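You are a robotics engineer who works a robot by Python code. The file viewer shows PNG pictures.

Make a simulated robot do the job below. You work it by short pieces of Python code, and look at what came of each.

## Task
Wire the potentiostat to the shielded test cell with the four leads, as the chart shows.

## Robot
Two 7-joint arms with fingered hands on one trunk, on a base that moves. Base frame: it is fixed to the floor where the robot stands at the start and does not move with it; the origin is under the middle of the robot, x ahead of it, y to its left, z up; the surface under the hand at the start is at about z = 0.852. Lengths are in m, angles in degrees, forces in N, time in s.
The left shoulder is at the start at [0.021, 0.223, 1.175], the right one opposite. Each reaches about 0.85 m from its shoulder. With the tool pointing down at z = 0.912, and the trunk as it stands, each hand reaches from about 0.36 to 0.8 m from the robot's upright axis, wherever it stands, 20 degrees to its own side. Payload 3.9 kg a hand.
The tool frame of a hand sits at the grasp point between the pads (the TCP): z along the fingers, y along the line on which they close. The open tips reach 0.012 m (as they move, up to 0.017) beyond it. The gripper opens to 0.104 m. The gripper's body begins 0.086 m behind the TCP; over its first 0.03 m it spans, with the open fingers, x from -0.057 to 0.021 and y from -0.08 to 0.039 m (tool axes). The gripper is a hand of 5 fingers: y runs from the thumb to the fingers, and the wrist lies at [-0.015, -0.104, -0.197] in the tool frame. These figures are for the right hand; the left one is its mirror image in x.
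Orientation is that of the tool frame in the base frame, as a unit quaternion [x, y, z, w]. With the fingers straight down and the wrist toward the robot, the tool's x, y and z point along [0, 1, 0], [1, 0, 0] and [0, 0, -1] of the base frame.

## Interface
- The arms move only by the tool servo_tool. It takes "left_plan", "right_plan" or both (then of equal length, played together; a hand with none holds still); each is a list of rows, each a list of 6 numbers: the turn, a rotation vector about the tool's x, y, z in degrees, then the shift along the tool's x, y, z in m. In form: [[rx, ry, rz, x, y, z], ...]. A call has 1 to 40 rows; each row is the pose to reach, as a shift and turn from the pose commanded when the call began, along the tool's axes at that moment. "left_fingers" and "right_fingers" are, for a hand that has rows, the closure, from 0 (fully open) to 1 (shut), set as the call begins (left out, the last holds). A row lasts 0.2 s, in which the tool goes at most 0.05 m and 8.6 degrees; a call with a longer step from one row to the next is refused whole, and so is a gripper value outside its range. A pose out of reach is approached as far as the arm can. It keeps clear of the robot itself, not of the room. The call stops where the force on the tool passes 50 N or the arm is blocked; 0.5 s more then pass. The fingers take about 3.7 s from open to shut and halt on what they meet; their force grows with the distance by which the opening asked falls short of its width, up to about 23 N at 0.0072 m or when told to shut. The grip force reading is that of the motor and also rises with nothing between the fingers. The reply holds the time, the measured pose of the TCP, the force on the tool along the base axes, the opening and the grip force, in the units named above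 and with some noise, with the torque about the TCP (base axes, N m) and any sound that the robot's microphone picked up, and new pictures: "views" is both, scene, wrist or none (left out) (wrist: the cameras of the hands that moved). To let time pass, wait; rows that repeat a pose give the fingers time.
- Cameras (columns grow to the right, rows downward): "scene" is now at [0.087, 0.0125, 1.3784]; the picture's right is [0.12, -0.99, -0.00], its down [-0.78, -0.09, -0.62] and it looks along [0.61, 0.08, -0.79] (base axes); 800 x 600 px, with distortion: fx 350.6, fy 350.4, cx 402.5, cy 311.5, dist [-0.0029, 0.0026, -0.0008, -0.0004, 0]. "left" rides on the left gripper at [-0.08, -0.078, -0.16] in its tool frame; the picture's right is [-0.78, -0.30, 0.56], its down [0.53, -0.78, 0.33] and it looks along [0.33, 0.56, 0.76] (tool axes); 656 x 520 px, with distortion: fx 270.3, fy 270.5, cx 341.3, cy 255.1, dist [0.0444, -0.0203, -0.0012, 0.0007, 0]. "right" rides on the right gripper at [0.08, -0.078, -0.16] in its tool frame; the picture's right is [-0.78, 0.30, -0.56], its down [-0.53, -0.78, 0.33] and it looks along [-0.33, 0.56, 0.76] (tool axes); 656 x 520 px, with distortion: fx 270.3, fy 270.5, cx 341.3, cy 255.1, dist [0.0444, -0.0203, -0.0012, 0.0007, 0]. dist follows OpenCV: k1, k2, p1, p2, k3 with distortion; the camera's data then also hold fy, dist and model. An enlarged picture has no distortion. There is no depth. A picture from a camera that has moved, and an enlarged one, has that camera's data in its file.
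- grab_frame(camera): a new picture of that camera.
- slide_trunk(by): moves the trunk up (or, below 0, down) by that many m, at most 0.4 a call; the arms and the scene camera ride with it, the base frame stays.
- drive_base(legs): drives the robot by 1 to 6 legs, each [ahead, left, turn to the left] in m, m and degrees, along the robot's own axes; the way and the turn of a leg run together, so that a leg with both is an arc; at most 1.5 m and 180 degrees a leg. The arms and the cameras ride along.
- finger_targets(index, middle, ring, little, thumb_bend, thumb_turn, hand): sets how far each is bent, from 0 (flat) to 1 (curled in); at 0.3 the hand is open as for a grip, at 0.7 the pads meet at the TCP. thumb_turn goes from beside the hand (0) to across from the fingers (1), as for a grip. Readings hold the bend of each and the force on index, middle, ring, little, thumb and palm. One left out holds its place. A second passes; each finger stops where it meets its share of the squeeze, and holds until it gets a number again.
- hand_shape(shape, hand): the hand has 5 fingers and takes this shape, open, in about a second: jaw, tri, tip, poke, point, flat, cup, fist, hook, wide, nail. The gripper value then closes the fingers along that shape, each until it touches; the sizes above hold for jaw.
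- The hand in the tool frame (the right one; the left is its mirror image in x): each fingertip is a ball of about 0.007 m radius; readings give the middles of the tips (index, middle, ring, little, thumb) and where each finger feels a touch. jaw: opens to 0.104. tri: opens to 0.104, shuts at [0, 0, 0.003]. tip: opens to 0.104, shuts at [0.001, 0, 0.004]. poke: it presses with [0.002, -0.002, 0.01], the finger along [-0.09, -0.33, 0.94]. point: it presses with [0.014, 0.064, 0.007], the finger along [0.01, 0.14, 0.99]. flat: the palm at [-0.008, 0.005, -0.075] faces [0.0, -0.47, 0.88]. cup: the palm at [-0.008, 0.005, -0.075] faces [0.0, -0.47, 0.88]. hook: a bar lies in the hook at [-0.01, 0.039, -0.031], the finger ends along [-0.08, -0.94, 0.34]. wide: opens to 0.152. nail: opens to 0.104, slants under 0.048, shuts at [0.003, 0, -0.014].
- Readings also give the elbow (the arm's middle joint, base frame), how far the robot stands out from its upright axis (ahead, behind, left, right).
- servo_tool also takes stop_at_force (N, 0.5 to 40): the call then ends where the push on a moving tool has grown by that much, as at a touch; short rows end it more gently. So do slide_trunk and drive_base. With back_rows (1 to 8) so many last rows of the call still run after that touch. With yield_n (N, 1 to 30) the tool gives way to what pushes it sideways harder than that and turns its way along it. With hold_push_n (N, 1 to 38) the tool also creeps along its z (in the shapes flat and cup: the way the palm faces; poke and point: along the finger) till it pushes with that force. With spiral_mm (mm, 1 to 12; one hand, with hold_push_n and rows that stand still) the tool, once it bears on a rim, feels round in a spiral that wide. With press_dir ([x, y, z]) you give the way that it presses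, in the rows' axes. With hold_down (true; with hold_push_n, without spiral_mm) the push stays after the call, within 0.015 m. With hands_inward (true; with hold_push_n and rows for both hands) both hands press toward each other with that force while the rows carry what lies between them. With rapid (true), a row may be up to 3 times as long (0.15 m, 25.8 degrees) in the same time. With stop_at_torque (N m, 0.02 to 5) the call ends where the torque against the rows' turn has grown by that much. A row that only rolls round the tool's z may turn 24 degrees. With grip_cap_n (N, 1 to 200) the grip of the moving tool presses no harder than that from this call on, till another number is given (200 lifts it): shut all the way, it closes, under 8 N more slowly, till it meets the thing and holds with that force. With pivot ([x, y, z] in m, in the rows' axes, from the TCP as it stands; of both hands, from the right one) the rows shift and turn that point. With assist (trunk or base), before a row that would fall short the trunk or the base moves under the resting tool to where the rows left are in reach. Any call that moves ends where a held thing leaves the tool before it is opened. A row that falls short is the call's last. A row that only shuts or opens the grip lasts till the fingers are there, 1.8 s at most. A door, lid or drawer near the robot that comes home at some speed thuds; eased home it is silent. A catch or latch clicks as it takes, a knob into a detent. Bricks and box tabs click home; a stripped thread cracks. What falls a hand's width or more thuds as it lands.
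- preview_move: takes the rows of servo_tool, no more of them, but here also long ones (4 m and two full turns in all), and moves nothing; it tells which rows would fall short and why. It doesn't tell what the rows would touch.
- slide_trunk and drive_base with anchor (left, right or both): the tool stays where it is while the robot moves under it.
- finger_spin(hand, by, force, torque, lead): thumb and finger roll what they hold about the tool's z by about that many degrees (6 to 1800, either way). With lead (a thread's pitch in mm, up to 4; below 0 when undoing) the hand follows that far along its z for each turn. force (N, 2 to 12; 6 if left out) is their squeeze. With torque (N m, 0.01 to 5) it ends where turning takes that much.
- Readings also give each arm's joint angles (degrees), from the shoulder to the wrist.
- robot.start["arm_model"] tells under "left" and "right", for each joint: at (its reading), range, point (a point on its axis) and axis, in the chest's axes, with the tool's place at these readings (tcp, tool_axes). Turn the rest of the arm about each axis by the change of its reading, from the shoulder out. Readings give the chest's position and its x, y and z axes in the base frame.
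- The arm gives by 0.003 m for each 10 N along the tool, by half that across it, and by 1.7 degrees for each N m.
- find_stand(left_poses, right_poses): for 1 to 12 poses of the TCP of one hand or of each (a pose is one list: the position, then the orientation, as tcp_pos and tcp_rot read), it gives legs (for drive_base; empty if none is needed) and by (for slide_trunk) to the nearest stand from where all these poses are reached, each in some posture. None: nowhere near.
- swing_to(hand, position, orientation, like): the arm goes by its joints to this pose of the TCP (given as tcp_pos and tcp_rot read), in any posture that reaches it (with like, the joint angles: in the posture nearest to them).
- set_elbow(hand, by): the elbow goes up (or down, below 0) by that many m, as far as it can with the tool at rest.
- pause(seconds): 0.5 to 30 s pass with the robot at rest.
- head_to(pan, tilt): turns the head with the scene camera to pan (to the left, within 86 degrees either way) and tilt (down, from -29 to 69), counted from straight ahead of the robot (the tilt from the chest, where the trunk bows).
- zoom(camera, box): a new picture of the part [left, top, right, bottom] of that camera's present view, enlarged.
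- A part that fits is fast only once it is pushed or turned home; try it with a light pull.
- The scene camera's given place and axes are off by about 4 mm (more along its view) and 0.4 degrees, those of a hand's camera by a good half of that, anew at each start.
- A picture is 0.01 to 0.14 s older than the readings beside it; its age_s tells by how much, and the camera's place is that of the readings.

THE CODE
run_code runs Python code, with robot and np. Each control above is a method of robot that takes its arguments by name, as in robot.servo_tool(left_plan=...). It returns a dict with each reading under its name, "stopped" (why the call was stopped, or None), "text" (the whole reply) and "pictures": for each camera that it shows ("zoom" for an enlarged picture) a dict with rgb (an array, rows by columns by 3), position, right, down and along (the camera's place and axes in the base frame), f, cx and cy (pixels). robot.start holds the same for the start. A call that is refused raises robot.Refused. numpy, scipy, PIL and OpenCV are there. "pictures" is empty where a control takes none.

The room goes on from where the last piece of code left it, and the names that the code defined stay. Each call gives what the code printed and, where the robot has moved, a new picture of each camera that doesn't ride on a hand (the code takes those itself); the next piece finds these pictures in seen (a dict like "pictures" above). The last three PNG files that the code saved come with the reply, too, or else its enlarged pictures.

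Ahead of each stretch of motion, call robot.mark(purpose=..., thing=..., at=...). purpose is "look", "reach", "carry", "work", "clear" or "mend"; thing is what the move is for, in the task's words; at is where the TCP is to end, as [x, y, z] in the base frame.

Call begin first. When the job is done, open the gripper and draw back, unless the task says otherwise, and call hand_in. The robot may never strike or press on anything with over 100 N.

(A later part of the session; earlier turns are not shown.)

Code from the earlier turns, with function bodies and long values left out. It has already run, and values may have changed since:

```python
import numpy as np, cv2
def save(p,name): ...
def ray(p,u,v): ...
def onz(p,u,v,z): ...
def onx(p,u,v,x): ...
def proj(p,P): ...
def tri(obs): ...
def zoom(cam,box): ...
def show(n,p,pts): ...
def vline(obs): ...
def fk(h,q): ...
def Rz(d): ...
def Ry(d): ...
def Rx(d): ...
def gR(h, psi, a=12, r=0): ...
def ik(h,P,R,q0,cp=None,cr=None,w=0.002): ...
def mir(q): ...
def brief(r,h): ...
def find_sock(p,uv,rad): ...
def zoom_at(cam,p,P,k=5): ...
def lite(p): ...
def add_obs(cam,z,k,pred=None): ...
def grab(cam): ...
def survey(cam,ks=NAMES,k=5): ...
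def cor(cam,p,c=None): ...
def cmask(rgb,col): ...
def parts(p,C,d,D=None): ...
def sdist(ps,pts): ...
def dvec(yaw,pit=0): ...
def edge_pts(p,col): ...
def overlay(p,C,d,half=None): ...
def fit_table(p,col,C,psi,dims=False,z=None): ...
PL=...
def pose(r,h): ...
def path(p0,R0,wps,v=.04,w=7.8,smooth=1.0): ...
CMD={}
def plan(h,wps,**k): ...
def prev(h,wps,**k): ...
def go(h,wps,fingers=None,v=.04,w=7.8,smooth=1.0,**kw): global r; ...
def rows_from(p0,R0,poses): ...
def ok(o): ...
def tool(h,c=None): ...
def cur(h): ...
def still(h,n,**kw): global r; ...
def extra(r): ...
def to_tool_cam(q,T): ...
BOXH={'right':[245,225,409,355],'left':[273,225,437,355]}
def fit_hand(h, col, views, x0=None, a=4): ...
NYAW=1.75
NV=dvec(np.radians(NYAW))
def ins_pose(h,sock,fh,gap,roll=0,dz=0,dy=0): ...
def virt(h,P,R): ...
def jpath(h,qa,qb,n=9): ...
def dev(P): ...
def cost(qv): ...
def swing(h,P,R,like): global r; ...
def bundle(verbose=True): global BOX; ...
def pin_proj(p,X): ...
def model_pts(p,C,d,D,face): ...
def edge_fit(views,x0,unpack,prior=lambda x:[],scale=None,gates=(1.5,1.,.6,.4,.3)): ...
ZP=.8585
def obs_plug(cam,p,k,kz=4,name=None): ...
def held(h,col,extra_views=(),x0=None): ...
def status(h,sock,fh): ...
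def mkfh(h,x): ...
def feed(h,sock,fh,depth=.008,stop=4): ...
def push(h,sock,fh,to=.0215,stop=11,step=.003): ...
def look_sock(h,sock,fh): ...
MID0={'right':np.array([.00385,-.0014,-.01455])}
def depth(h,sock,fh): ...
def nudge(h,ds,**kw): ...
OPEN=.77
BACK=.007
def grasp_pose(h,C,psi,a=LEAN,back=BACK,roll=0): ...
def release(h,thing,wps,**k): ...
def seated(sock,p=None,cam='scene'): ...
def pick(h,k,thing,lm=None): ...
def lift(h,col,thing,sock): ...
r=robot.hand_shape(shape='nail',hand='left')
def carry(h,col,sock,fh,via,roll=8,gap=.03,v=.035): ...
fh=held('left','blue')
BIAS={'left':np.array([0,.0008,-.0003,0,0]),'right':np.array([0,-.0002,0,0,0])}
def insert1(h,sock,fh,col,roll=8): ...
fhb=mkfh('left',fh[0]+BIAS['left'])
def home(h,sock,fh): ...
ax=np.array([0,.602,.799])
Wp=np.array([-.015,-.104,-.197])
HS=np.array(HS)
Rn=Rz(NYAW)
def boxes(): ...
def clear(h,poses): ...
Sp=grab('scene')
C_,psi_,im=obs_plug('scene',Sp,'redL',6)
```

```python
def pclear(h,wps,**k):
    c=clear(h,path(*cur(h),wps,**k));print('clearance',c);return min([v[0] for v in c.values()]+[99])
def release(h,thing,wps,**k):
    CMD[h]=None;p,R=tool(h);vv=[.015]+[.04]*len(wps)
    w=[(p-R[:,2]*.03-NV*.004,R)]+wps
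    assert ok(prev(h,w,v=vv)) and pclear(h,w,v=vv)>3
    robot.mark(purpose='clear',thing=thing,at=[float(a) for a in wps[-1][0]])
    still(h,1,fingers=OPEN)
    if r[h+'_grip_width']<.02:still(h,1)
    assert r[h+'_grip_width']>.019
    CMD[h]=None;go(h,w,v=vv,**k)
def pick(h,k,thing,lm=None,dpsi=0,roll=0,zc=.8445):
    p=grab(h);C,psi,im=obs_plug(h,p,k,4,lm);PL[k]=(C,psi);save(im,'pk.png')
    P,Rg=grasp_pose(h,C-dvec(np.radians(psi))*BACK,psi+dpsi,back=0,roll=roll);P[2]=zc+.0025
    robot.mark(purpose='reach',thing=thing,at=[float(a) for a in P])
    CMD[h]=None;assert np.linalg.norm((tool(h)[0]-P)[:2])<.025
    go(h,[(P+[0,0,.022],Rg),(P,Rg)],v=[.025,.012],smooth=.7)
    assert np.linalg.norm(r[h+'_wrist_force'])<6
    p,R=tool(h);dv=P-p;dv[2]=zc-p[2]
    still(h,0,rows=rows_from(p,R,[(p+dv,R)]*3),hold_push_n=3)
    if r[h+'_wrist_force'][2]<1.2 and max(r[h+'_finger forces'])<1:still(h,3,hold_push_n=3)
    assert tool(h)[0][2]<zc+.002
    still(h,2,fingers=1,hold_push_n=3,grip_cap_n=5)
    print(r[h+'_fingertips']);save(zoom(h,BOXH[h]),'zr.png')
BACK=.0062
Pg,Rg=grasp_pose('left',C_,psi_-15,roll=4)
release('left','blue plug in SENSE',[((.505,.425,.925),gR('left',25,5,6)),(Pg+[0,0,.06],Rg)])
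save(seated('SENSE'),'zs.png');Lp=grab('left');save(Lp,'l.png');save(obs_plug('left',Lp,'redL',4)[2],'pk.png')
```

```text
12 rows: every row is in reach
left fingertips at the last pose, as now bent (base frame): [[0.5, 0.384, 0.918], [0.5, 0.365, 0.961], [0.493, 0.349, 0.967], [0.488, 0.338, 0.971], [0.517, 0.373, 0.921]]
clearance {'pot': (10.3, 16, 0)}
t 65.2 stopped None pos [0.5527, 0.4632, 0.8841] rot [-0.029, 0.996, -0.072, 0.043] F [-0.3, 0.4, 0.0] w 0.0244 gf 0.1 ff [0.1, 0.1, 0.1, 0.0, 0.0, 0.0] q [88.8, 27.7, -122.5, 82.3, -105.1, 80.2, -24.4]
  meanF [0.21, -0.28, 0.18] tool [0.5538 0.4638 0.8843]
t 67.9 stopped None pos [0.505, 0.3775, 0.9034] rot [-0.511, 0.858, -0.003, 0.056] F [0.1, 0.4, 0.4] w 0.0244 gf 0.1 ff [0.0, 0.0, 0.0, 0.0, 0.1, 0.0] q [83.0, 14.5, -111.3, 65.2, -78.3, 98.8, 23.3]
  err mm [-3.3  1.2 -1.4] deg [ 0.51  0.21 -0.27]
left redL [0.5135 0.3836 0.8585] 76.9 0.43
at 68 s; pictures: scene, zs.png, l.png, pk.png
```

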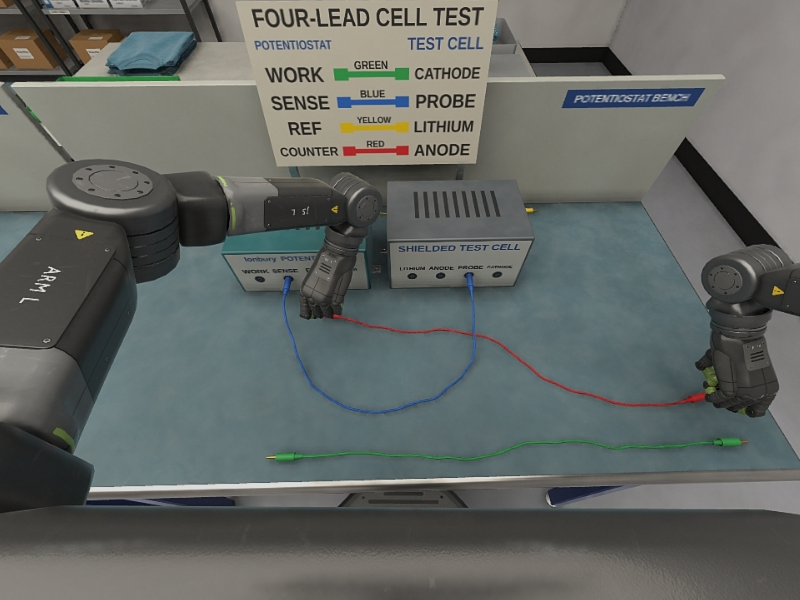

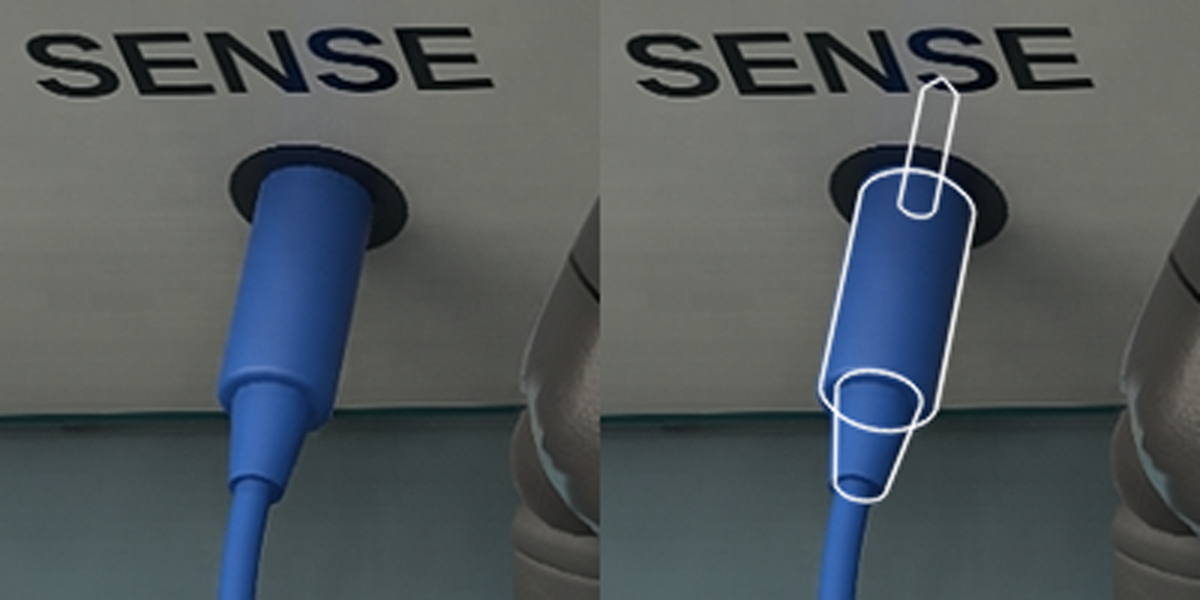

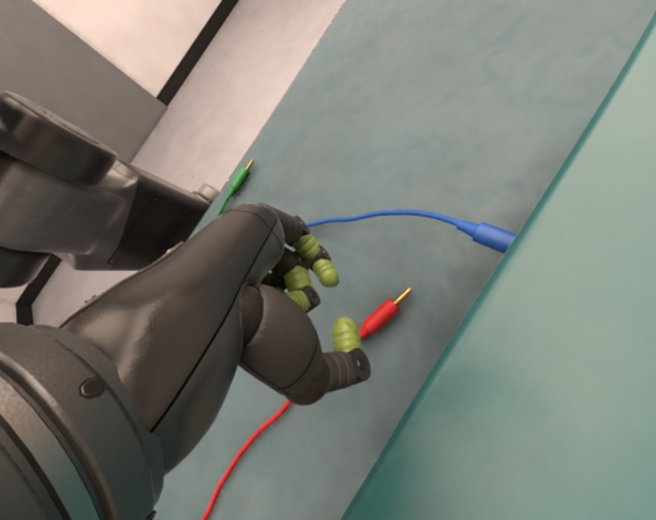

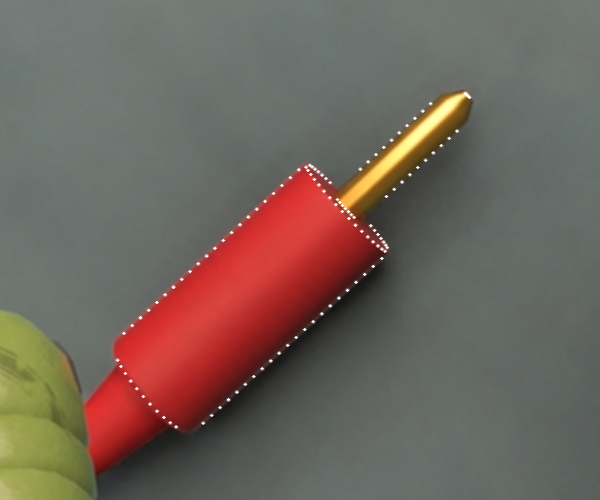

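```python
pick('left','redL','red lead, left plug',dpsi=-15,roll=4,zc=.8456)
```

```text
left redL [0.5135 0.3836 0.8585] 76.7 0.47
t 69.2 stopped None pos [0.5091, 0.3767, 0.8464] rot [-0.514, 0.856, -0.011, 0.056] F [-0.7, 0.3, 1.1] w 0.0244 gf 0.0 ff [0.5, 0.0, 0.0, 0.1, 0.0, 0.1] q [76.7, 11.0, -112.5, 56.2, -80.9, 94.2, 19.3]
  err mm [-2.1  0.7 -1.7] deg [-0.3  -0.27  0.1 ]
t 70.3 stopped None pos [0.5108, 0.3747, 0.8463] rot [-0.514, 0.856, -0.01, 0.056] F [-0.5, 0.6, 3.5] w 0.0246 gf 0.1 ff [3.4, 0.1, 0.1, 0.1, 0.0, 0.1] q [76.6, 10.4, -112.5, 55.1, -80.9, 94.5, 18.9]
  meanF [-0.6, 0.82, 4.04] tool [0.5118 0.3752 0.8461]
  * left_touch [[-0.0037, 0.0218, -0.0074], None, None, None, None]
t 72.3 stopped None pos [0.5105, 0.3745, 0.8461] rot [-0.515, 0.855, -0.011, 0.056] F [0.6, 0.5, 2.8] w 0.009 gf 5.2 ff [6.7, 0.0, 0.0, 0.0, 5.5, 0.0] q [76.5, 10.5, -112.5, 55.1, -80.9, 94.3, 18.9]
  meanF [-0.16, -0.21, 4.16] tool [0.5109 0.3744 0.8456]
  * left_touch [[-0.0051, 0.007, -0.0117], None, None, None, [-0.0026, -0.0078, -0.0141]]
[[-0.004, 0.0096, -0.0136], [0.0087, -0.0034, -0.0563], [0.0248, -0.0062, -0.0629], [0.0371, -0.0056, -0.0695], [-0.0035, -0.013, -0.0159]]
at 72 s; pictures: scene, pk.png, zr.png
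```

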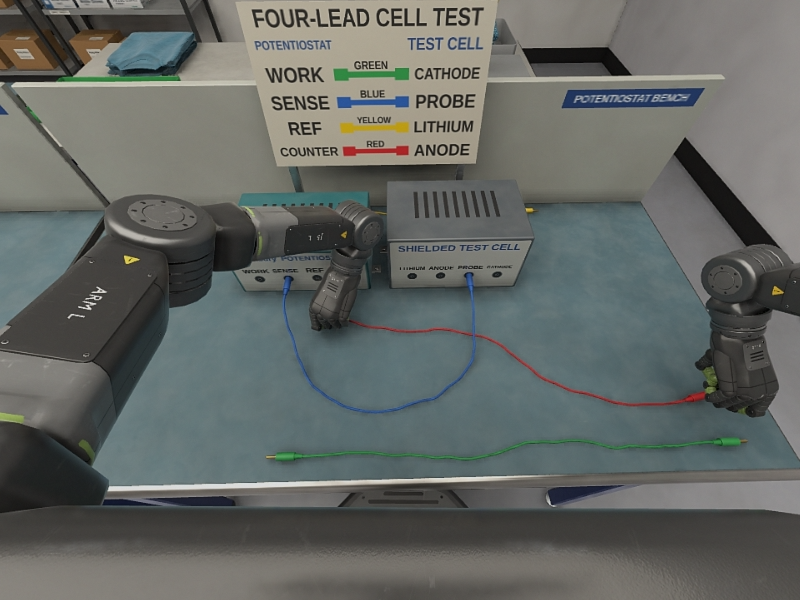

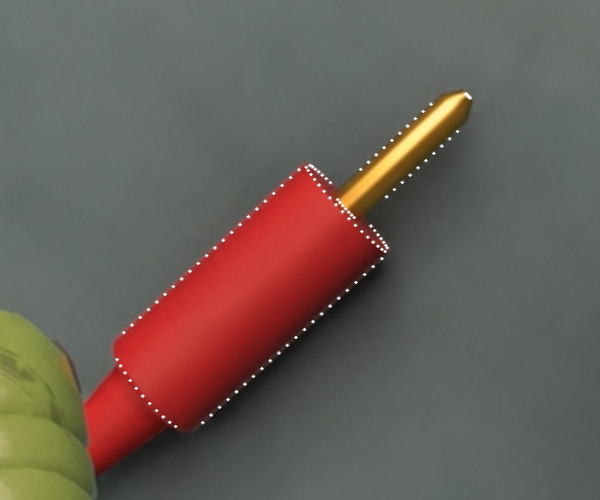

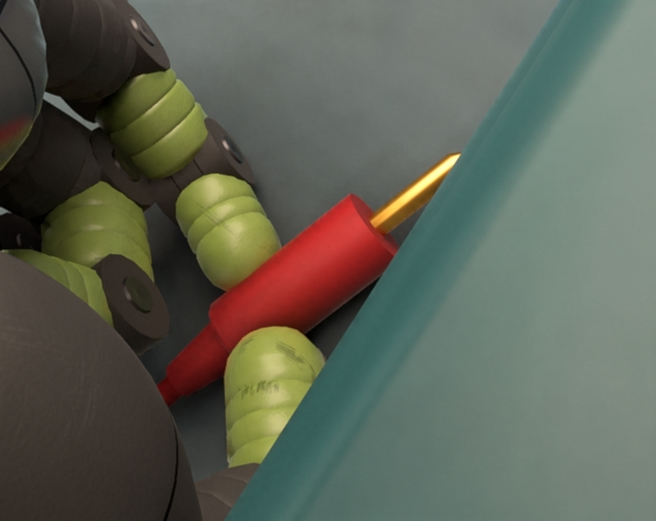

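```python
fh=lift('left','red','red lead, plug to COUNTER','COUNTER')
print(r['left_fingertips'],r.get('left_touch'))
```

```text
t 73.8 stopped None pos [0.5106, 0.3743, 0.8744] rot [-0.515, 0.855, -0.012, 0.056] F [-0.4, 0.0, -0.2] w 0.0053 gf 22.5 ff [20.1, 0.0, 0.0, 0.1, 20.6, 0.0] q [79.7, 12.6, -111.5, 60.1, -79.9, 96.3, 21.1]
  err mm [-0.3 -0.1 -1.2] deg [-0.09  0.01  0.13]
in hand: C [-15.4  -1.9 -11.2] yaw 2.3 pitch 10.8 tip [-47.8  -0.6  -5. ] res 0.07 [1012]
HELD C [-14.9  -2.  -11.1] yaw -1.3 pitch 2.9 tip [-47.9  -2.7  -9.4] res px 0.21 sd [0.1 0.2 0.3] [0.2 0.3] mid [ -3.1   -1.25 -14.1 ]
[[-0.0045, 0.0091, -0.0128], [0.0083, -0.0023, -0.058], [0.0248, -0.0037, -0.0652], [0.0371, -0.0044, -0.07], [-0.0017, -0.0116, -0.0154]] [[-0.0025, 0.0057, -0.0118], None, None, None, [-0.0032, -0.0069, -0.0129]]
at 74 s; pictures: scene, o.png
```

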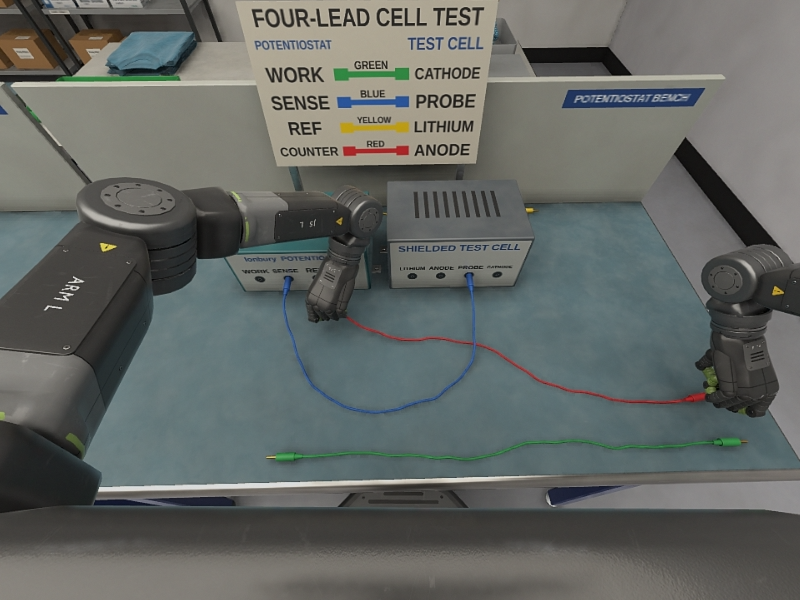

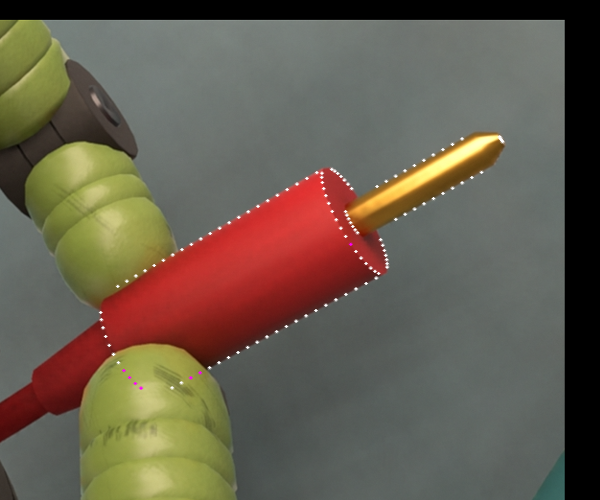

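```python
def carry(h,col,sock,fh,via,roll=8,gap=.03,v=.035,**kw):
    Pi,Ri=ins_pose(h,sock,fh,gap,roll);wps=via+[(Pi,Ri)]
    assert ok(prev(h,wps,v=v)) and pclear(h,wps,v=v)>3;go(h,wps,v=v,**kw)
    print(r[h+'_fingertips'][0],r[h+'_fingertips'][4],r.get(h+'_touch'),r.get('heard'))
    fh=held(h,col);MID0[h]=np.array(r[h+'_fingertips'])[[0,4]].mean(0);status(h,sock,fh);look_sock(h,sock,mkfh(h,fh[0]+BIAS[h]));return fh
fh=carry('left','red','COUNTER',fh,[],roll=10,grip_cap_n=17)
```

```text
10 rows: every row is in reach
left fingertips at the last pose, as now bent (base frame): [[0.507, 0.354, 0.895], [0.493, 0.35, 0.94], [0.476, 0.349, 0.947], [0.464, 0.348, 0.951], [0.506, 0.334, 0.901]]
clearance {'pot': (22.4, 11, 0)}
t 76.0 stopped None pos [0.5041, 0.3423, 0.8824] rot [-0.028, 0.995, -0.087, 0.027] F [0.8, -0.1, -0.5] w 0.0059 gf 17.3 ff [16.9, 0.0, 0.0, 0.1, 17.1, 0.1] q [86.4, 16.0, -118.2, 85.9, -101.0, 86.2, -11.9]
  err mm [-0.1 -1.1 -2. ] deg [-0.03 -0.17 -0.05]
[-0.0043, 0.0096, -0.0138] [-0.0033, -0.0117, -0.0159] [[-0.0029, 0.0041, -0.0117], None, None, None, [-0.0026, -0.0086, -0.0134]] None
in hand: C [-15.1  -1.7 -10. ] yaw 6.1 pitch 15.7 tip [-46.7   1.7  -1.1] res 0.09 [1082]
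HELD C [-14.9  -2.1 -10.9] yaw 0.2 pitch 4.3 tip [-47.8  -2.   -8.4] res px 0.22 sd [0.1 0.1 0.3] [0.2 0.3] mid [ -3.8   -1.05 -14.85]
TIP in -28.2  left 0.8  up -2.3 mm; yaw 1.1 pitch -1.4
at 76 s; pictures: scene, o.png, zs.png
```

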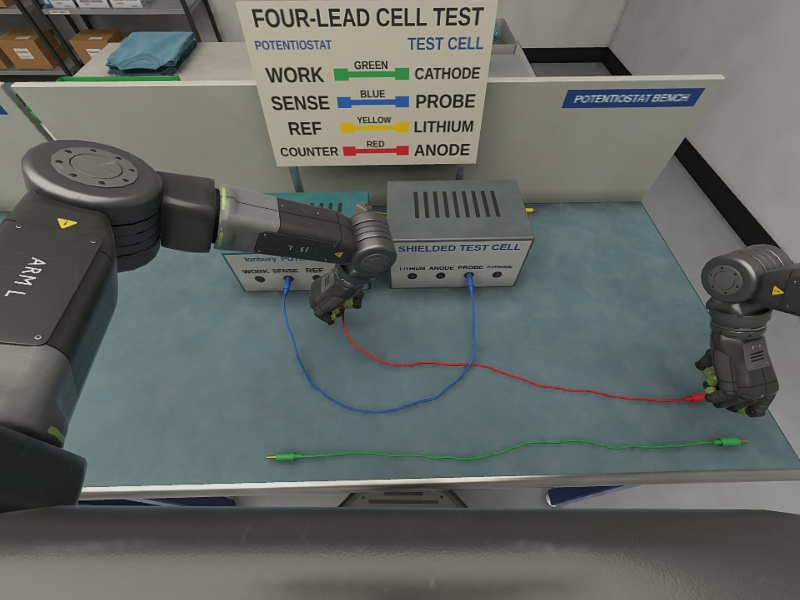

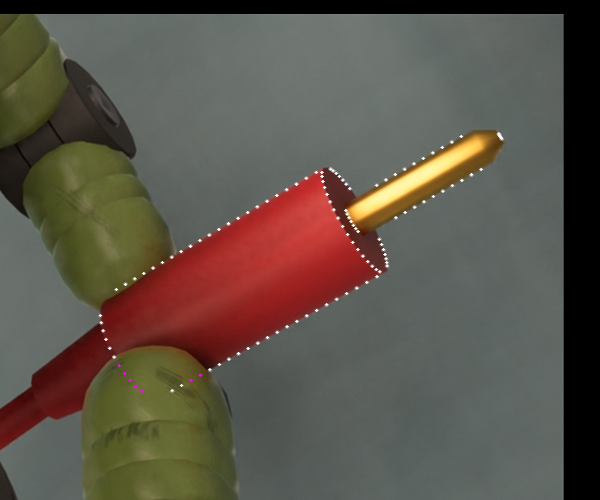

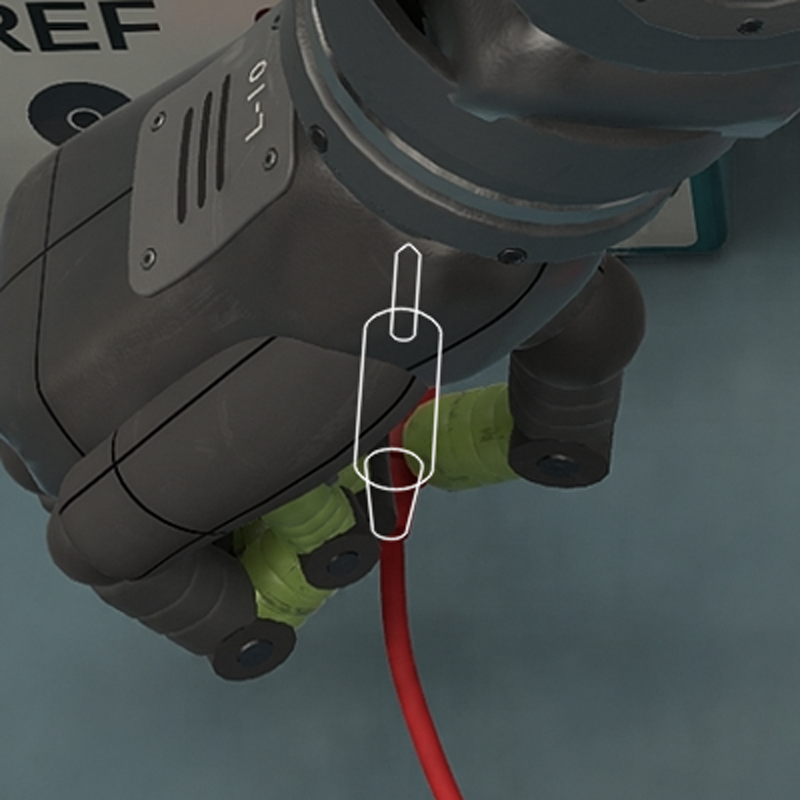

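```python
BIAS['left']=np.array([0,.0006,.0004,0,0])
def home(h,sock,fh):
    L=.0248-depth(h,sock,fh);n=int(np.ceil(L/.003))
    nudge(h,[L*(i+1)/n for i in range(n)],stop_at_force=18,grip_cap_n=22);dp=depth(h,sock,fh);snap='snap' in str(r.get('heard'))
    if not snap and not r['stopped'] and -18<r[h+'_wrist_force'][0]<-6:
        nudge(h,[.0015,.003],stop_at_force=7);dp=depth(h,sock,fh);snap='snap' in str(r.get('heard'))
    if not snap:look_sock(h,sock,fh);print('NO SNAP');return False
    b=(max(-r[h+'_wrist_force'][0],0)+4)/1950
    nudge(h,[-b*.45,-b*.8,-b]);dp=depth(h,sock,fh);look_sock(h,sock,fh)
    good=dp>.016 and r[h+'_wrist_force'][0]>1 and not r.get('heard');print('HOLDS',good);return good
fhb=mkfh('left',fh[0]+BIAS['left'])
dp=insert1('left','COUNTER',fhb,'red',roll=10)
if dp>.0045 and not r['stopped']:good=home('left','COUNTER',fhb)
```

```text
t 77.1 stopped None pos [0.529, 0.344, 0.8848] rot [-0.018, 0.996, -0.085, 0.035] F [0.3, -1.1, 0.2] w 0.0059 gf 16.9 ff [16.9, 0.1, 0.0, 0.0, 17.1, 0.0] q [86.4, 14.7, -118.0, 81.3, -101.6, 85.5, -15.8]
  err mm [-1.6 -0.1  0.1] deg [0.17 0.41 0.11]
  true tip mm [-5.8  0.8 -0.2]
TIP in -5.8  left 0.8  up -0.2 mm; yaw 0.1 pitch -0.6
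t 79.0 stopped stopped in row 6 (left hand): the force on the tool changed by as much as was asked; the commanded pose now lies on the row's line, as far along as the tool got pos [0.5412, 0.3425, 0.8842] rot [-0.019, 0.995, -0.086, 0.036] F [2.1, -0.6, -0.2] w 0.0059 gf 16.6 ff [15.3, 0.0, 0.0, 0.1, 15.8, 0.0] q [86.0, 13.8, -117.8, 78.3, -101.5, 85.2, -17.9]
  meanF None tool [0.5411 0.343  0.8849]
  * left_touch [[-0.0036, 0.0039, -0.0108], None, None, None, [-0.0036, -0.0077, -0.0132]]
  * stopped in row 6 (left hand) the force on the tool changed by as much as was asked; the commanded pose now lies on the row's line, as far along as the tool got
TIP in 6.6  left -1.5  up -0.1 mm; yaw 0.1 pitch -0.3
  true tip mm [ 6.6 -2.  -0.3]
[-0.0043, 0.0096, -0.0138] [-0.0032, -0.0126, -0.0153]
at 79 s; pictures: scene, zs.png
```

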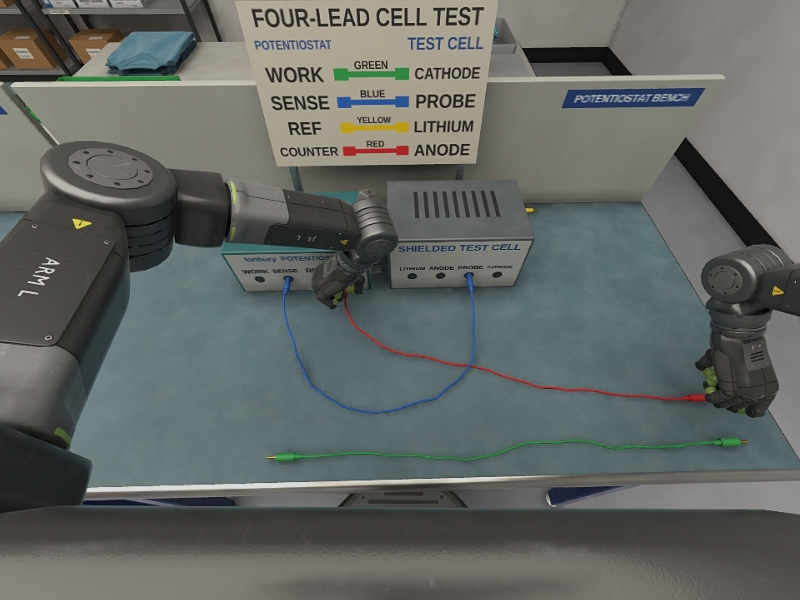

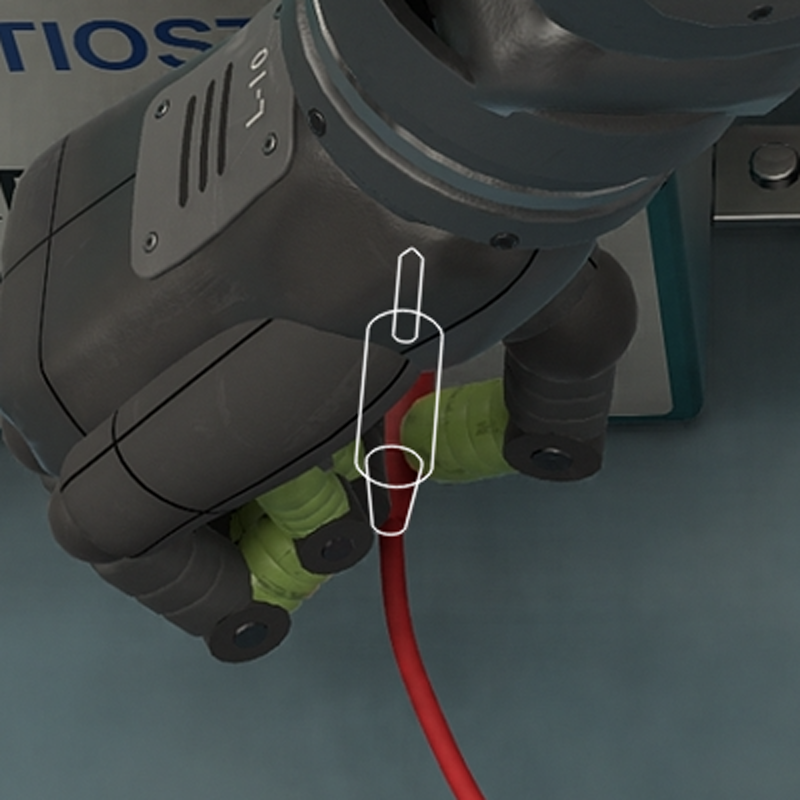

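```python
def nudge(h,ds,lat=np.zeros(3),**kw):
    p,R=tool(h);still(h,0,rows=rows_from(p,R,[(p+NV*a+lat,R) for a in ds]),**kw);print(r[h+'_fingertips'][0],r[h+'_fingertips'][4],r[h+'_wrist_torque'])
def home(h,sock,fh):
    e=status(h,sock,fh);lat=-Rn@np.array([0,e[1],e[2]])*.6
    L=.0265-(depth(h,sock,fh)-r[h+'_wrist_force'][0]/1950);n=int(np.ceil(L/.003))
    nudge(h,[L*(i+1)/n for i in range(n)],lat,stop_at_force=20,grip_cap_n=22);dp=depth(h,sock,fh);snap='snap' in str(r.get('heard'))
    if not snap and not r['stopped'] and -18<r[h+'_wrist_force'][0]<-6:
        nudge(h,[.0015,.003],stop_at_force=7);dp=depth(h,sock,fh);snap='snap' in str(r.get('heard'))
    if not snap:look_sock(h,sock,fh);print('NO SNAP');return False
    b=(max(-r[h+'_wrist_force'][0],0)+4)/1950
    nudge(h,[-b*.45,-b*.8,-b]);dp=depth(h,sock,fh);look_sock(h,sock,fh)
    good=dp>.016 and r[h+'_wrist_force'][0]>1 and not r.get('heard');print('HOLDS',good);return good
feed.__defaults__=(.008,6)
good=home('left','COUNTER',fhb)
```

```text
TIP in 6.6  left -1.5  up -0.1 mm; yaw 0.1 pitch -0.3
  true tip mm [ 6.6 -2.  -0.3]
t 80.8 stopped None pos [0.5526, 0.343, 0.8848] rot [-0.018, 0.996, -0.085, 0.032] F [-13.8, 0.6, 0.4] w 0.0064 gf 21.7 ff [21.2, 0.0, 0.1, 0.0, 19.6, 0.0] q [85.5, 12.6, -117.4, 73.7, -100.8, 85.0, -21.3]
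  meanF None tool [0.5538 0.345  0.8844]
  * left_touch [[-0.0018, 0.0044, -0.0107], None, None, None, [-0.0023, -0.0084, -0.0139]]
  * heard snap
[-0.0043, 0.0096, -0.0138] [-0.0023, -0.0124, -0.0163] [0.02, -0.16, 0.05]
  true tip mm [18.9 -0.2 -0.5]
t 81.6 stopped None pos [0.5525, 0.3441, 0.8846] rot [-0.017, 0.996, -0.085, 0.036] F [-0.5, 0.0, 0.5] w 0.0064 gf 22.1 ff [19.8, 0.0, 0.1, 0.0, 19.6, 0.1] q [85.7, 13.2, -117.5, 75.3, -101.3, 84.9, -20.1]
  meanF None tool [0.5514 0.3445 0.8845]
  * left_touch [[-0.0031, 0.004, -0.0112], None, None, None, [-0.0032, -0.0076, -0.0143]]
[-0.0043, 0.0096, -0.0138] [-0.0029, -0.0114, -0.0163] [0.02, -0.03, 0.0]
  true tip mm [16.7 -0.  -0.2]
HOLDS False
at 82 s; pictures: scene, zs.png
```

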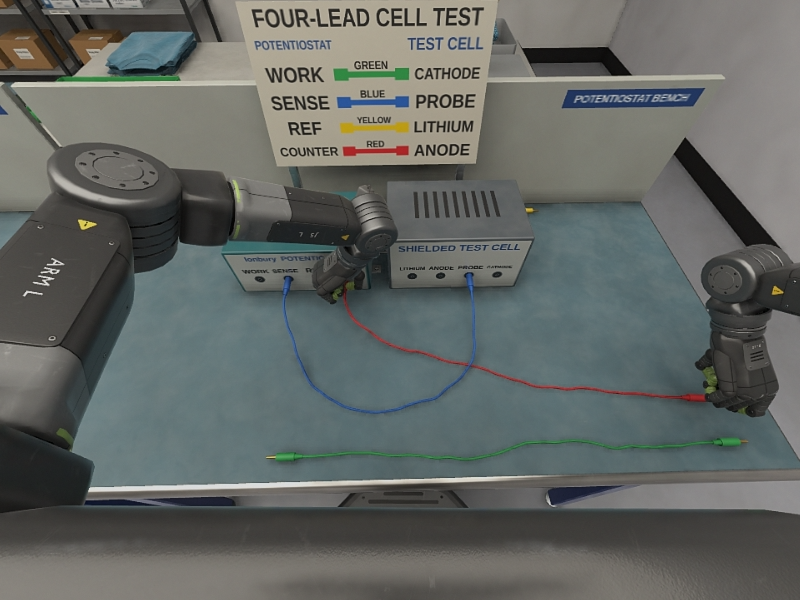

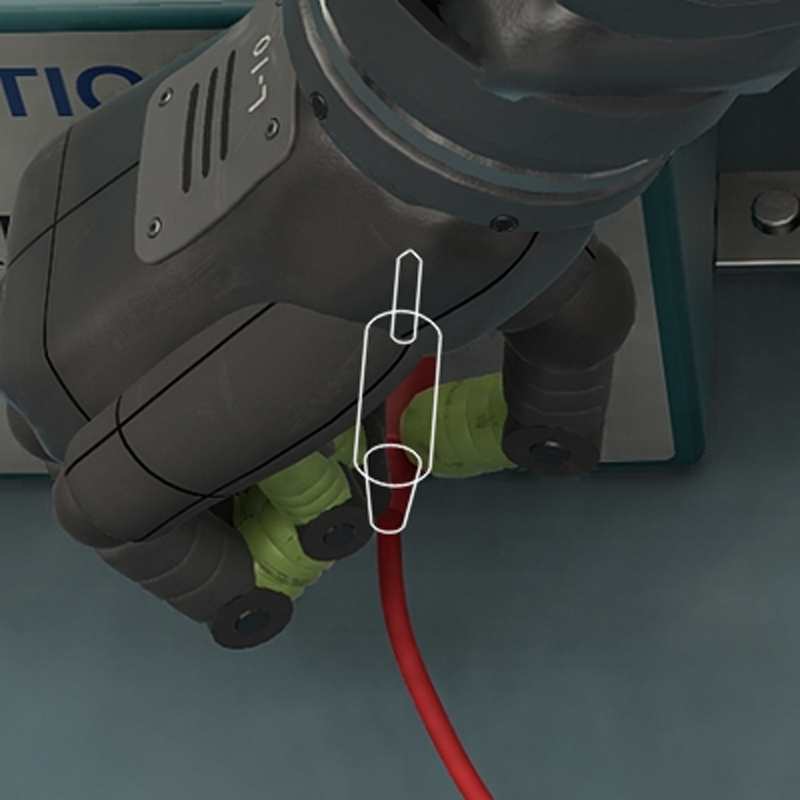

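```python
nudge('left',[-.0008]);dp=depth('left','COUNTER',fhb)
def home(h,sock,fh):
    e=status(h,sock,fh);lat=-Rn@np.array([0,e[1],e[2]])*.6
    L=.0265-(depth(h,sock,fh)-r[h+'_wrist_force'][0]/1950);n=int(np.ceil(L/.003))
    nudge(h,[L*(i+1)/n for i in range(n)],lat,stop_at_force=20,grip_cap_n=22);dp=depth(h,sock,fh);snap='snap' in str(r.get('heard'))
    if not snap and not r['stopped'] and -18<r[h+'_wrist_force'][0]<-6:
        nudge(h,[.0015,.003],stop_at_force=7);dp=depth(h,sock,fh);snap='snap' in str(r.get('heard'))
    if not snap:look_sock(h,sock,fh);print('NO SNAP');return False
    b=(max(-r[h+'_wrist_force'][0],0)+4.5)/1950
    nudge(h,[-b*.5,-b*.85,-b*.98,-b]);dp=depth(h,sock,fh);look_sock(h,sock,fh)
    good=dp>.0155 and r[h+'_wrist_force'][0]>1 and not r.get('heard');print('HOLDS',good);return good
if dp>.0155 and r['left_wrist_force'][0]>1:
    Sp=grab('scene');C_,psi_,im=obs_plug('scene',Sp,'greenL',6,'greenL');PL['greenL']=(C_,psi_)
    Pg,Rg=grasp_pose('left',C_,psi_)
    release('left','red plug in COUNTER',[((.45,.375,.955),gR('left',28,5,6)),(Pg+[0,0,.06],Rg)])
    save(seated('COUNTER'),'zs.png')
    Rp=grab('right');save(Rp,'r.png')
```

```text
t 82.1 stopped None pos [0.5504, 0.3446, 0.8851] rot [-0.017, 0.996, -0.085, 0.036] F [1.5, -0.2, -1.1] w 0.0055 gf 21.9 ff [19.6, 0.0, 0.0, 0.0, 19.4, 0.1] q [85.9, 13.3, -117.5, 75.6, -101.3, 85.0, -20.0]
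  meanF None tool [0.551  0.3446 0.885 ]
  * left_touch [[-0.0031, 0.0041, -0.0107], None, None, None, [-0.0028, -0.0083, -0.0148]]
[-0.0043, 0.0096, -0.0138] [-0.0036, -0.0132, -0.0147] [-0.03, 0.01, -0.01]
  true tip mm [16.7 -1.  -0.3]
scene greenL [0.2315 0.4161 0.8585] 92.1 0.25
16 rows: every row is in reach
left fingertips at the last pose, as now bent (base frame): [[0.221, 0.409, 0.919], [0.233, 0.394, 0.961], [0.235, 0.377, 0.967], [0.237, 0.364, 0.971], [0.242, 0.409, 0.92]]
clearance {'pot': (12.7, 16, 0)}
t 83.6 stopped None pos [0.5505, 0.3443, 0.8846] rot [-0.018, 0.996, -0.085, 0.036] F [-0.3, 0.0, 0.6] w 0.0238 gf 0.1 ff [0.0, 0.0, 0.0, 0.0, 0.0, 0.0] q [85.9, 13.3, -117.5, 75.7, -101.2, 85.1, -20.0]
  meanF [0.67, 0.02, -0.12] tool [0.5502 0.3451 0.886 ]
t 87.3 stopped None pos [0.2292, 0.406, 0.9031] rot [0.722, -0.691, -0.029, -0.03] F [-0.6, 0.1, -0.3] w 0.0238 gf 0.0 ff [0.0, 0.0, 0.0, 0.0, 0.0, 0.0] q [79.2, 43.6, -115.0, 124.3, -78.5, 76.9, 79.9]
  err mm [-1.6 -1.3 -1.7] deg [-0.21 -0.19  0.42]
at 87 s; pictures: scene, zs.png, r.png
```

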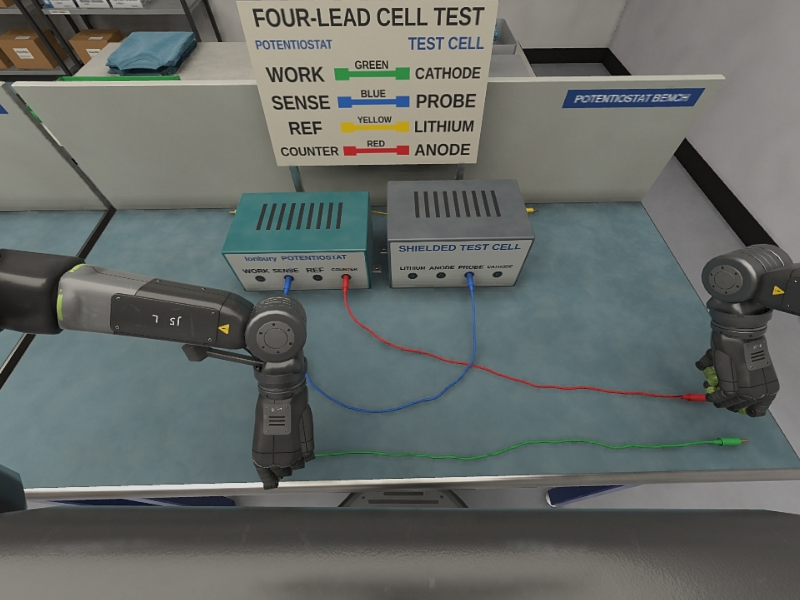

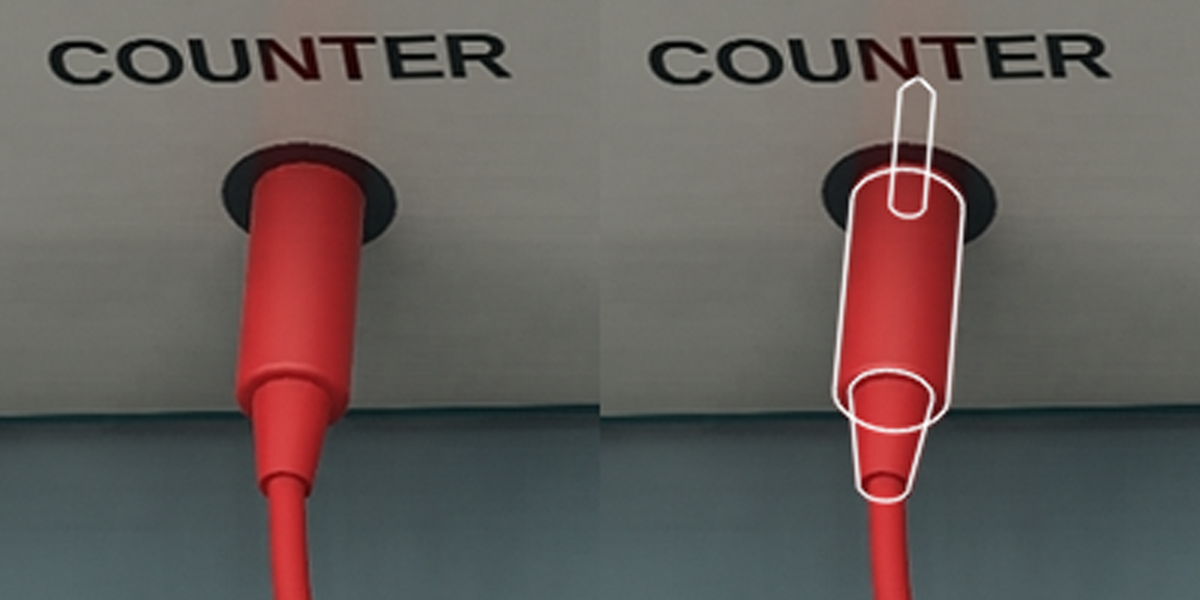

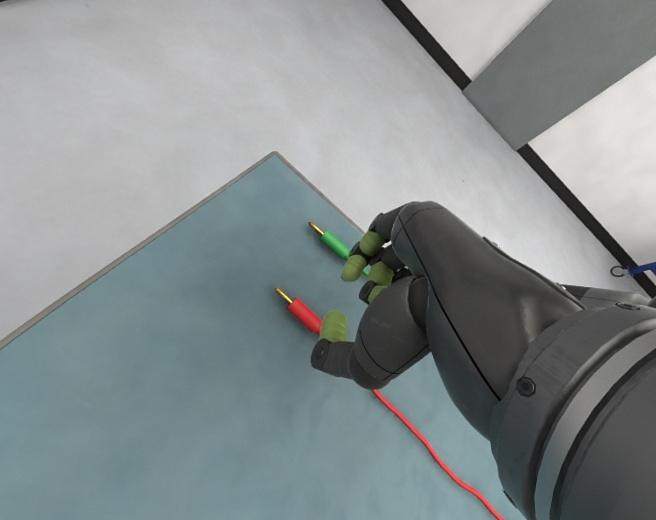

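```python
c=cor('right',Rp);a_=onz(c,276,288,ZP);b_=onz(c,306,316,ZP);PL['redR']=(b_,np.degrees(np.arctan2(*(a_-b_)[[1,0]])));print(PL['redR'])
C_,psi_,im=obs_plug('right',Rp,'redR',4);assert abs(psi_-PL['redR'][1])<6 and np.linalg.norm(C_+dvec(np.radians(psi_))*.033-a_)<.003
PL['redR']=(C_,psi_);BACK=.006
pick('right','redR','red lead, right plug',zc=.8448)
if .007<r['right_grip_width']<.013:fh=lift('right','red','red lead, plug to ANODE','ANODE')
```

```text
(array([ 0.3366, -0.305 ,  0.8585]), np.float64(-92.12633406240153))
right redR [ 0.337  -0.3071  0.8585] -92.4 0.42
right redR [ 0.3369 -0.3071  0.8585] -92.5 0.41
t 88.8 stopped None pos [0.3356, -0.2971, 0.8464] rot [-0.69, 0.722, -0.029, -0.034] F [-0.1, -0.8, 0.0] w 0.0243 gf 0.1 ff [0.1, 0.0, 0.0, 0.1, 0.0, 0.0] q [81.2, 65.1, -123.0, 76.9, -79.7, 86.6, 13.4]
  err mm [-0.7  2.1 -0.9] deg [-0.1   0.29 -0.11]
t 89.8 stopped None pos [0.3368, -0.2996, 0.8445] rot [-0.691, 0.722, -0.029, -0.033] F [0.8, 0.3, 3.1] w 0.0245 gf 0.1 ff [1.0, 0.1, 0.0, 0.1, 2.2, 0.0] q [80.8, 64.9, -122.9, 76.2, -79.6, 86.3, 12.9]
  meanF [0.24, -0.33, 1.7] tool [ 0.3355 -0.3011  0.8454]
  * right_touch [[0.0041, 0.0179, -0.007], None, None, None, [-0.0018, -0.0217, -0.0069]]
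t 91.5 stopped None pos [0.3359, -0.2994, 0.8445] rot [-0.691, 0.722, -0.029, -0.034] F [0.3, 0.4, 2.0] w 0.0099 gf 5.3 ff [5.9, 0.1, 0.0, 0.0, 4.4, 0.0] q [80.7, 64.8, -122.9, 76.2, -79.5, 86.3, 12.9]
  meanF [-0.26, 0.27, 1.37] tool [ 0.3367 -0.2997  0.8436]
  * right_touch [[0.0041, 0.0076, -0.0119], None, None, None, [0.0033, -0.0077, -0.0147]]
[[0.0041, 0.0104, -0.0137], [-0.0087, -0.0042, -0.0534], [-0.0234, -0.0064, -0.0607], [-0.0371, -0.0083, -0.067], [0.0027, -0.0131, -0.0163]]
t 92.9 stopped None pos [0.3358, -0.2992, 0.8723] rot [-0.691, 0.722, -0.029, -0.034] F [0.4, 0.4, -0.6] w 0.0067 gf 22.7 ff [18.6, 0.0, 0.0, 0.0, 18.5, 0.0] q [84.6, 67.8, -122.0, 80.1, -80.8, 90.4, 14.2]
  err mm [-0.9  0.5 -1.3] deg [ 0.01  0.07 -0.02]
in hand: C [  8.3  -2.  -12.7] yaw -6.7 pitch 5.6 tip [40.9 -5.8 -9.5] res 0.08 [951]
HELD C [  8.4  -2.7 -14.1] yaw -7.1 pitch 4.5 tip [ 41.1  -6.8 -11.6] res px 0.28 sd [0.1 0.2 0.3] [0.2 0.3] mid [  3.9  -1.3 -15. ]
at 93 s; pictures: scene, pk.png, zr.png, o.png
```

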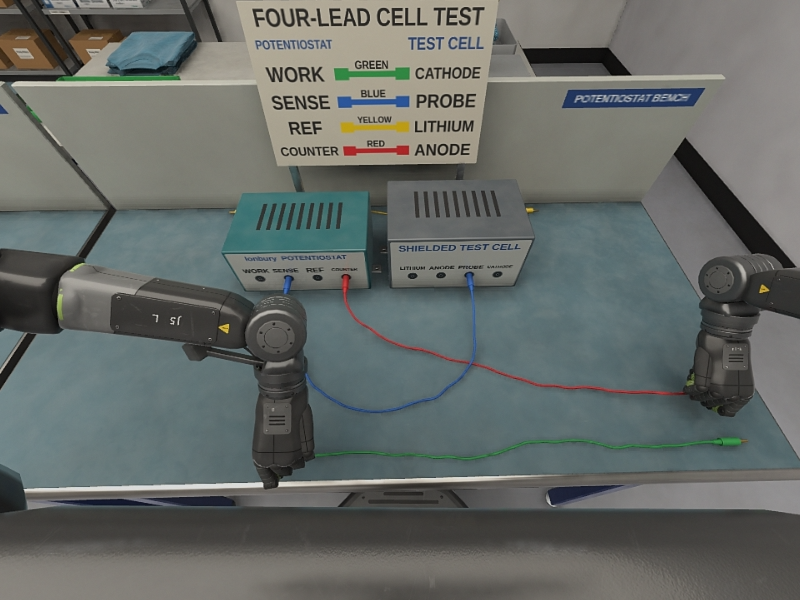

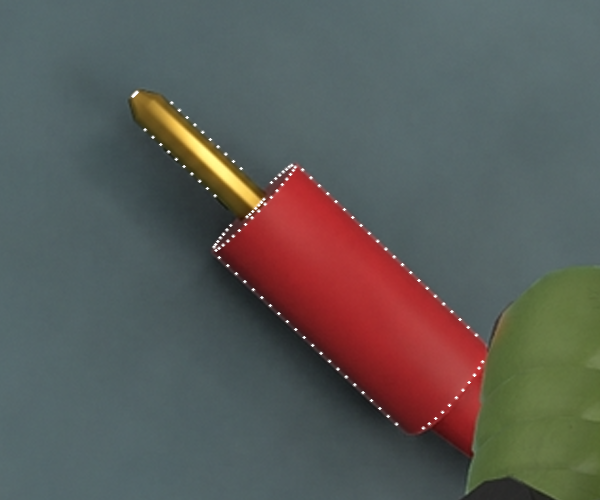

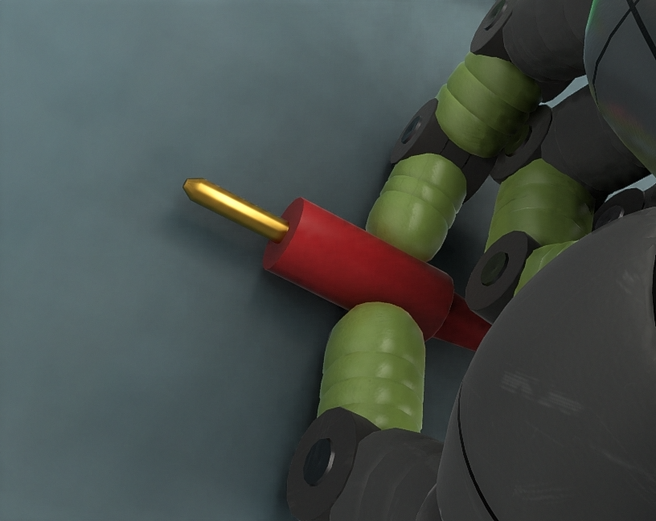

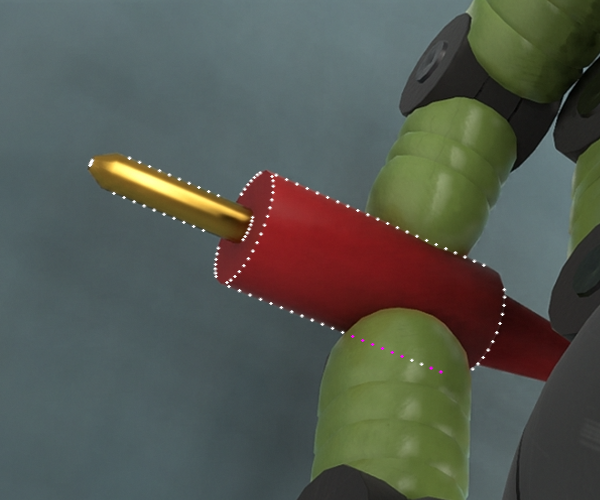

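```python
fh=carry('right','red','ANODE',fh,[((.43,-.16,.95),gR('right',-62,5,3)),((.485,.04,.965),gR('right',-22,5,4)),((.505,.135,.935),gR('right',-7,5,2))],roll=1)
def show_hand(h,cam='scene',k=4):
    P,R=tool(h);p=grab(cam);Z=cor(cam,zoom_at(cam,p,P-R[:,2]*.04,k));im=Z['rgb'].copy()
    for s_ in HS:
        X=P+R@(s_[:3]*[1 if h=='right' else -1,1,1]);dd=(X-Z['position'])@Z['along']
        if dd>.06 and s_[3]<.025:
            u,v=proj(Z,X)[0];cv2.circle(im,(int(u),int(v)),int(Z['f']*s_[3]/dd),(255,255,0),1)
    return im
save(np.hstack([show_hand('right','scene',5)[:520],show_hand('right','right',2.5)[:520]]),'h.png')
```

```text
18 rows: every row is in reach
right fingertips at the last pose, as now bent (base frame): [[0.52, 0.133, 0.897], [0.503, 0.144, 0.941], [0.487, 0.149, 0.947], [0.475, 0.151, 0.95], [0.518, 0.154, 0.899]]
clearance {'cell': (21.2, 10, 17)}
t 97.5 stopped None pos [0.5165, 0.1425, 0.8843] rot [0.998, -0.048, 0.041, -0.01] F [-0.5, -0.4, 0.3] w 0.0063 gf 22.2 ff [18.8, 0.0, 0.0, 0.0, 19.1, 0.0] q [83.9, 2.9, -118.1, 72.3, -99.1, 95.0, -10.1]
  err mm [-0.5  0.4  2.5] deg [ 0.07 -0.28 -0.09]
[0.0041, 0.0093, -0.0139] [0.0034, -0.0121, -0.0158] [[0.0044, 0.0046, -0.0125], None, None, None, [0.0033, -0.0075, -0.0153]] None
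in hand: C [  9.7  -1.4 -13.2] yaw 1.4 pitch 5.2 tip [ 42.6  -0.6 -10.2] res 0.08 [954]
HELD C [  9.7  -1.7 -13.6] yaw 0.6 pitch 3.7 tip [ 42.6  -1.3 -11.5] res px 0.16 sd [0.1 0.2 0.3] [0.2 0.3] mid [  3.75  -1.4  -14.85]
TIP in -28.2  left -5.8  up 3.3 mm; yaw -7.8 pitch 0.9
at 98 s; pictures: scene, o.png, zs.png, h.png
```

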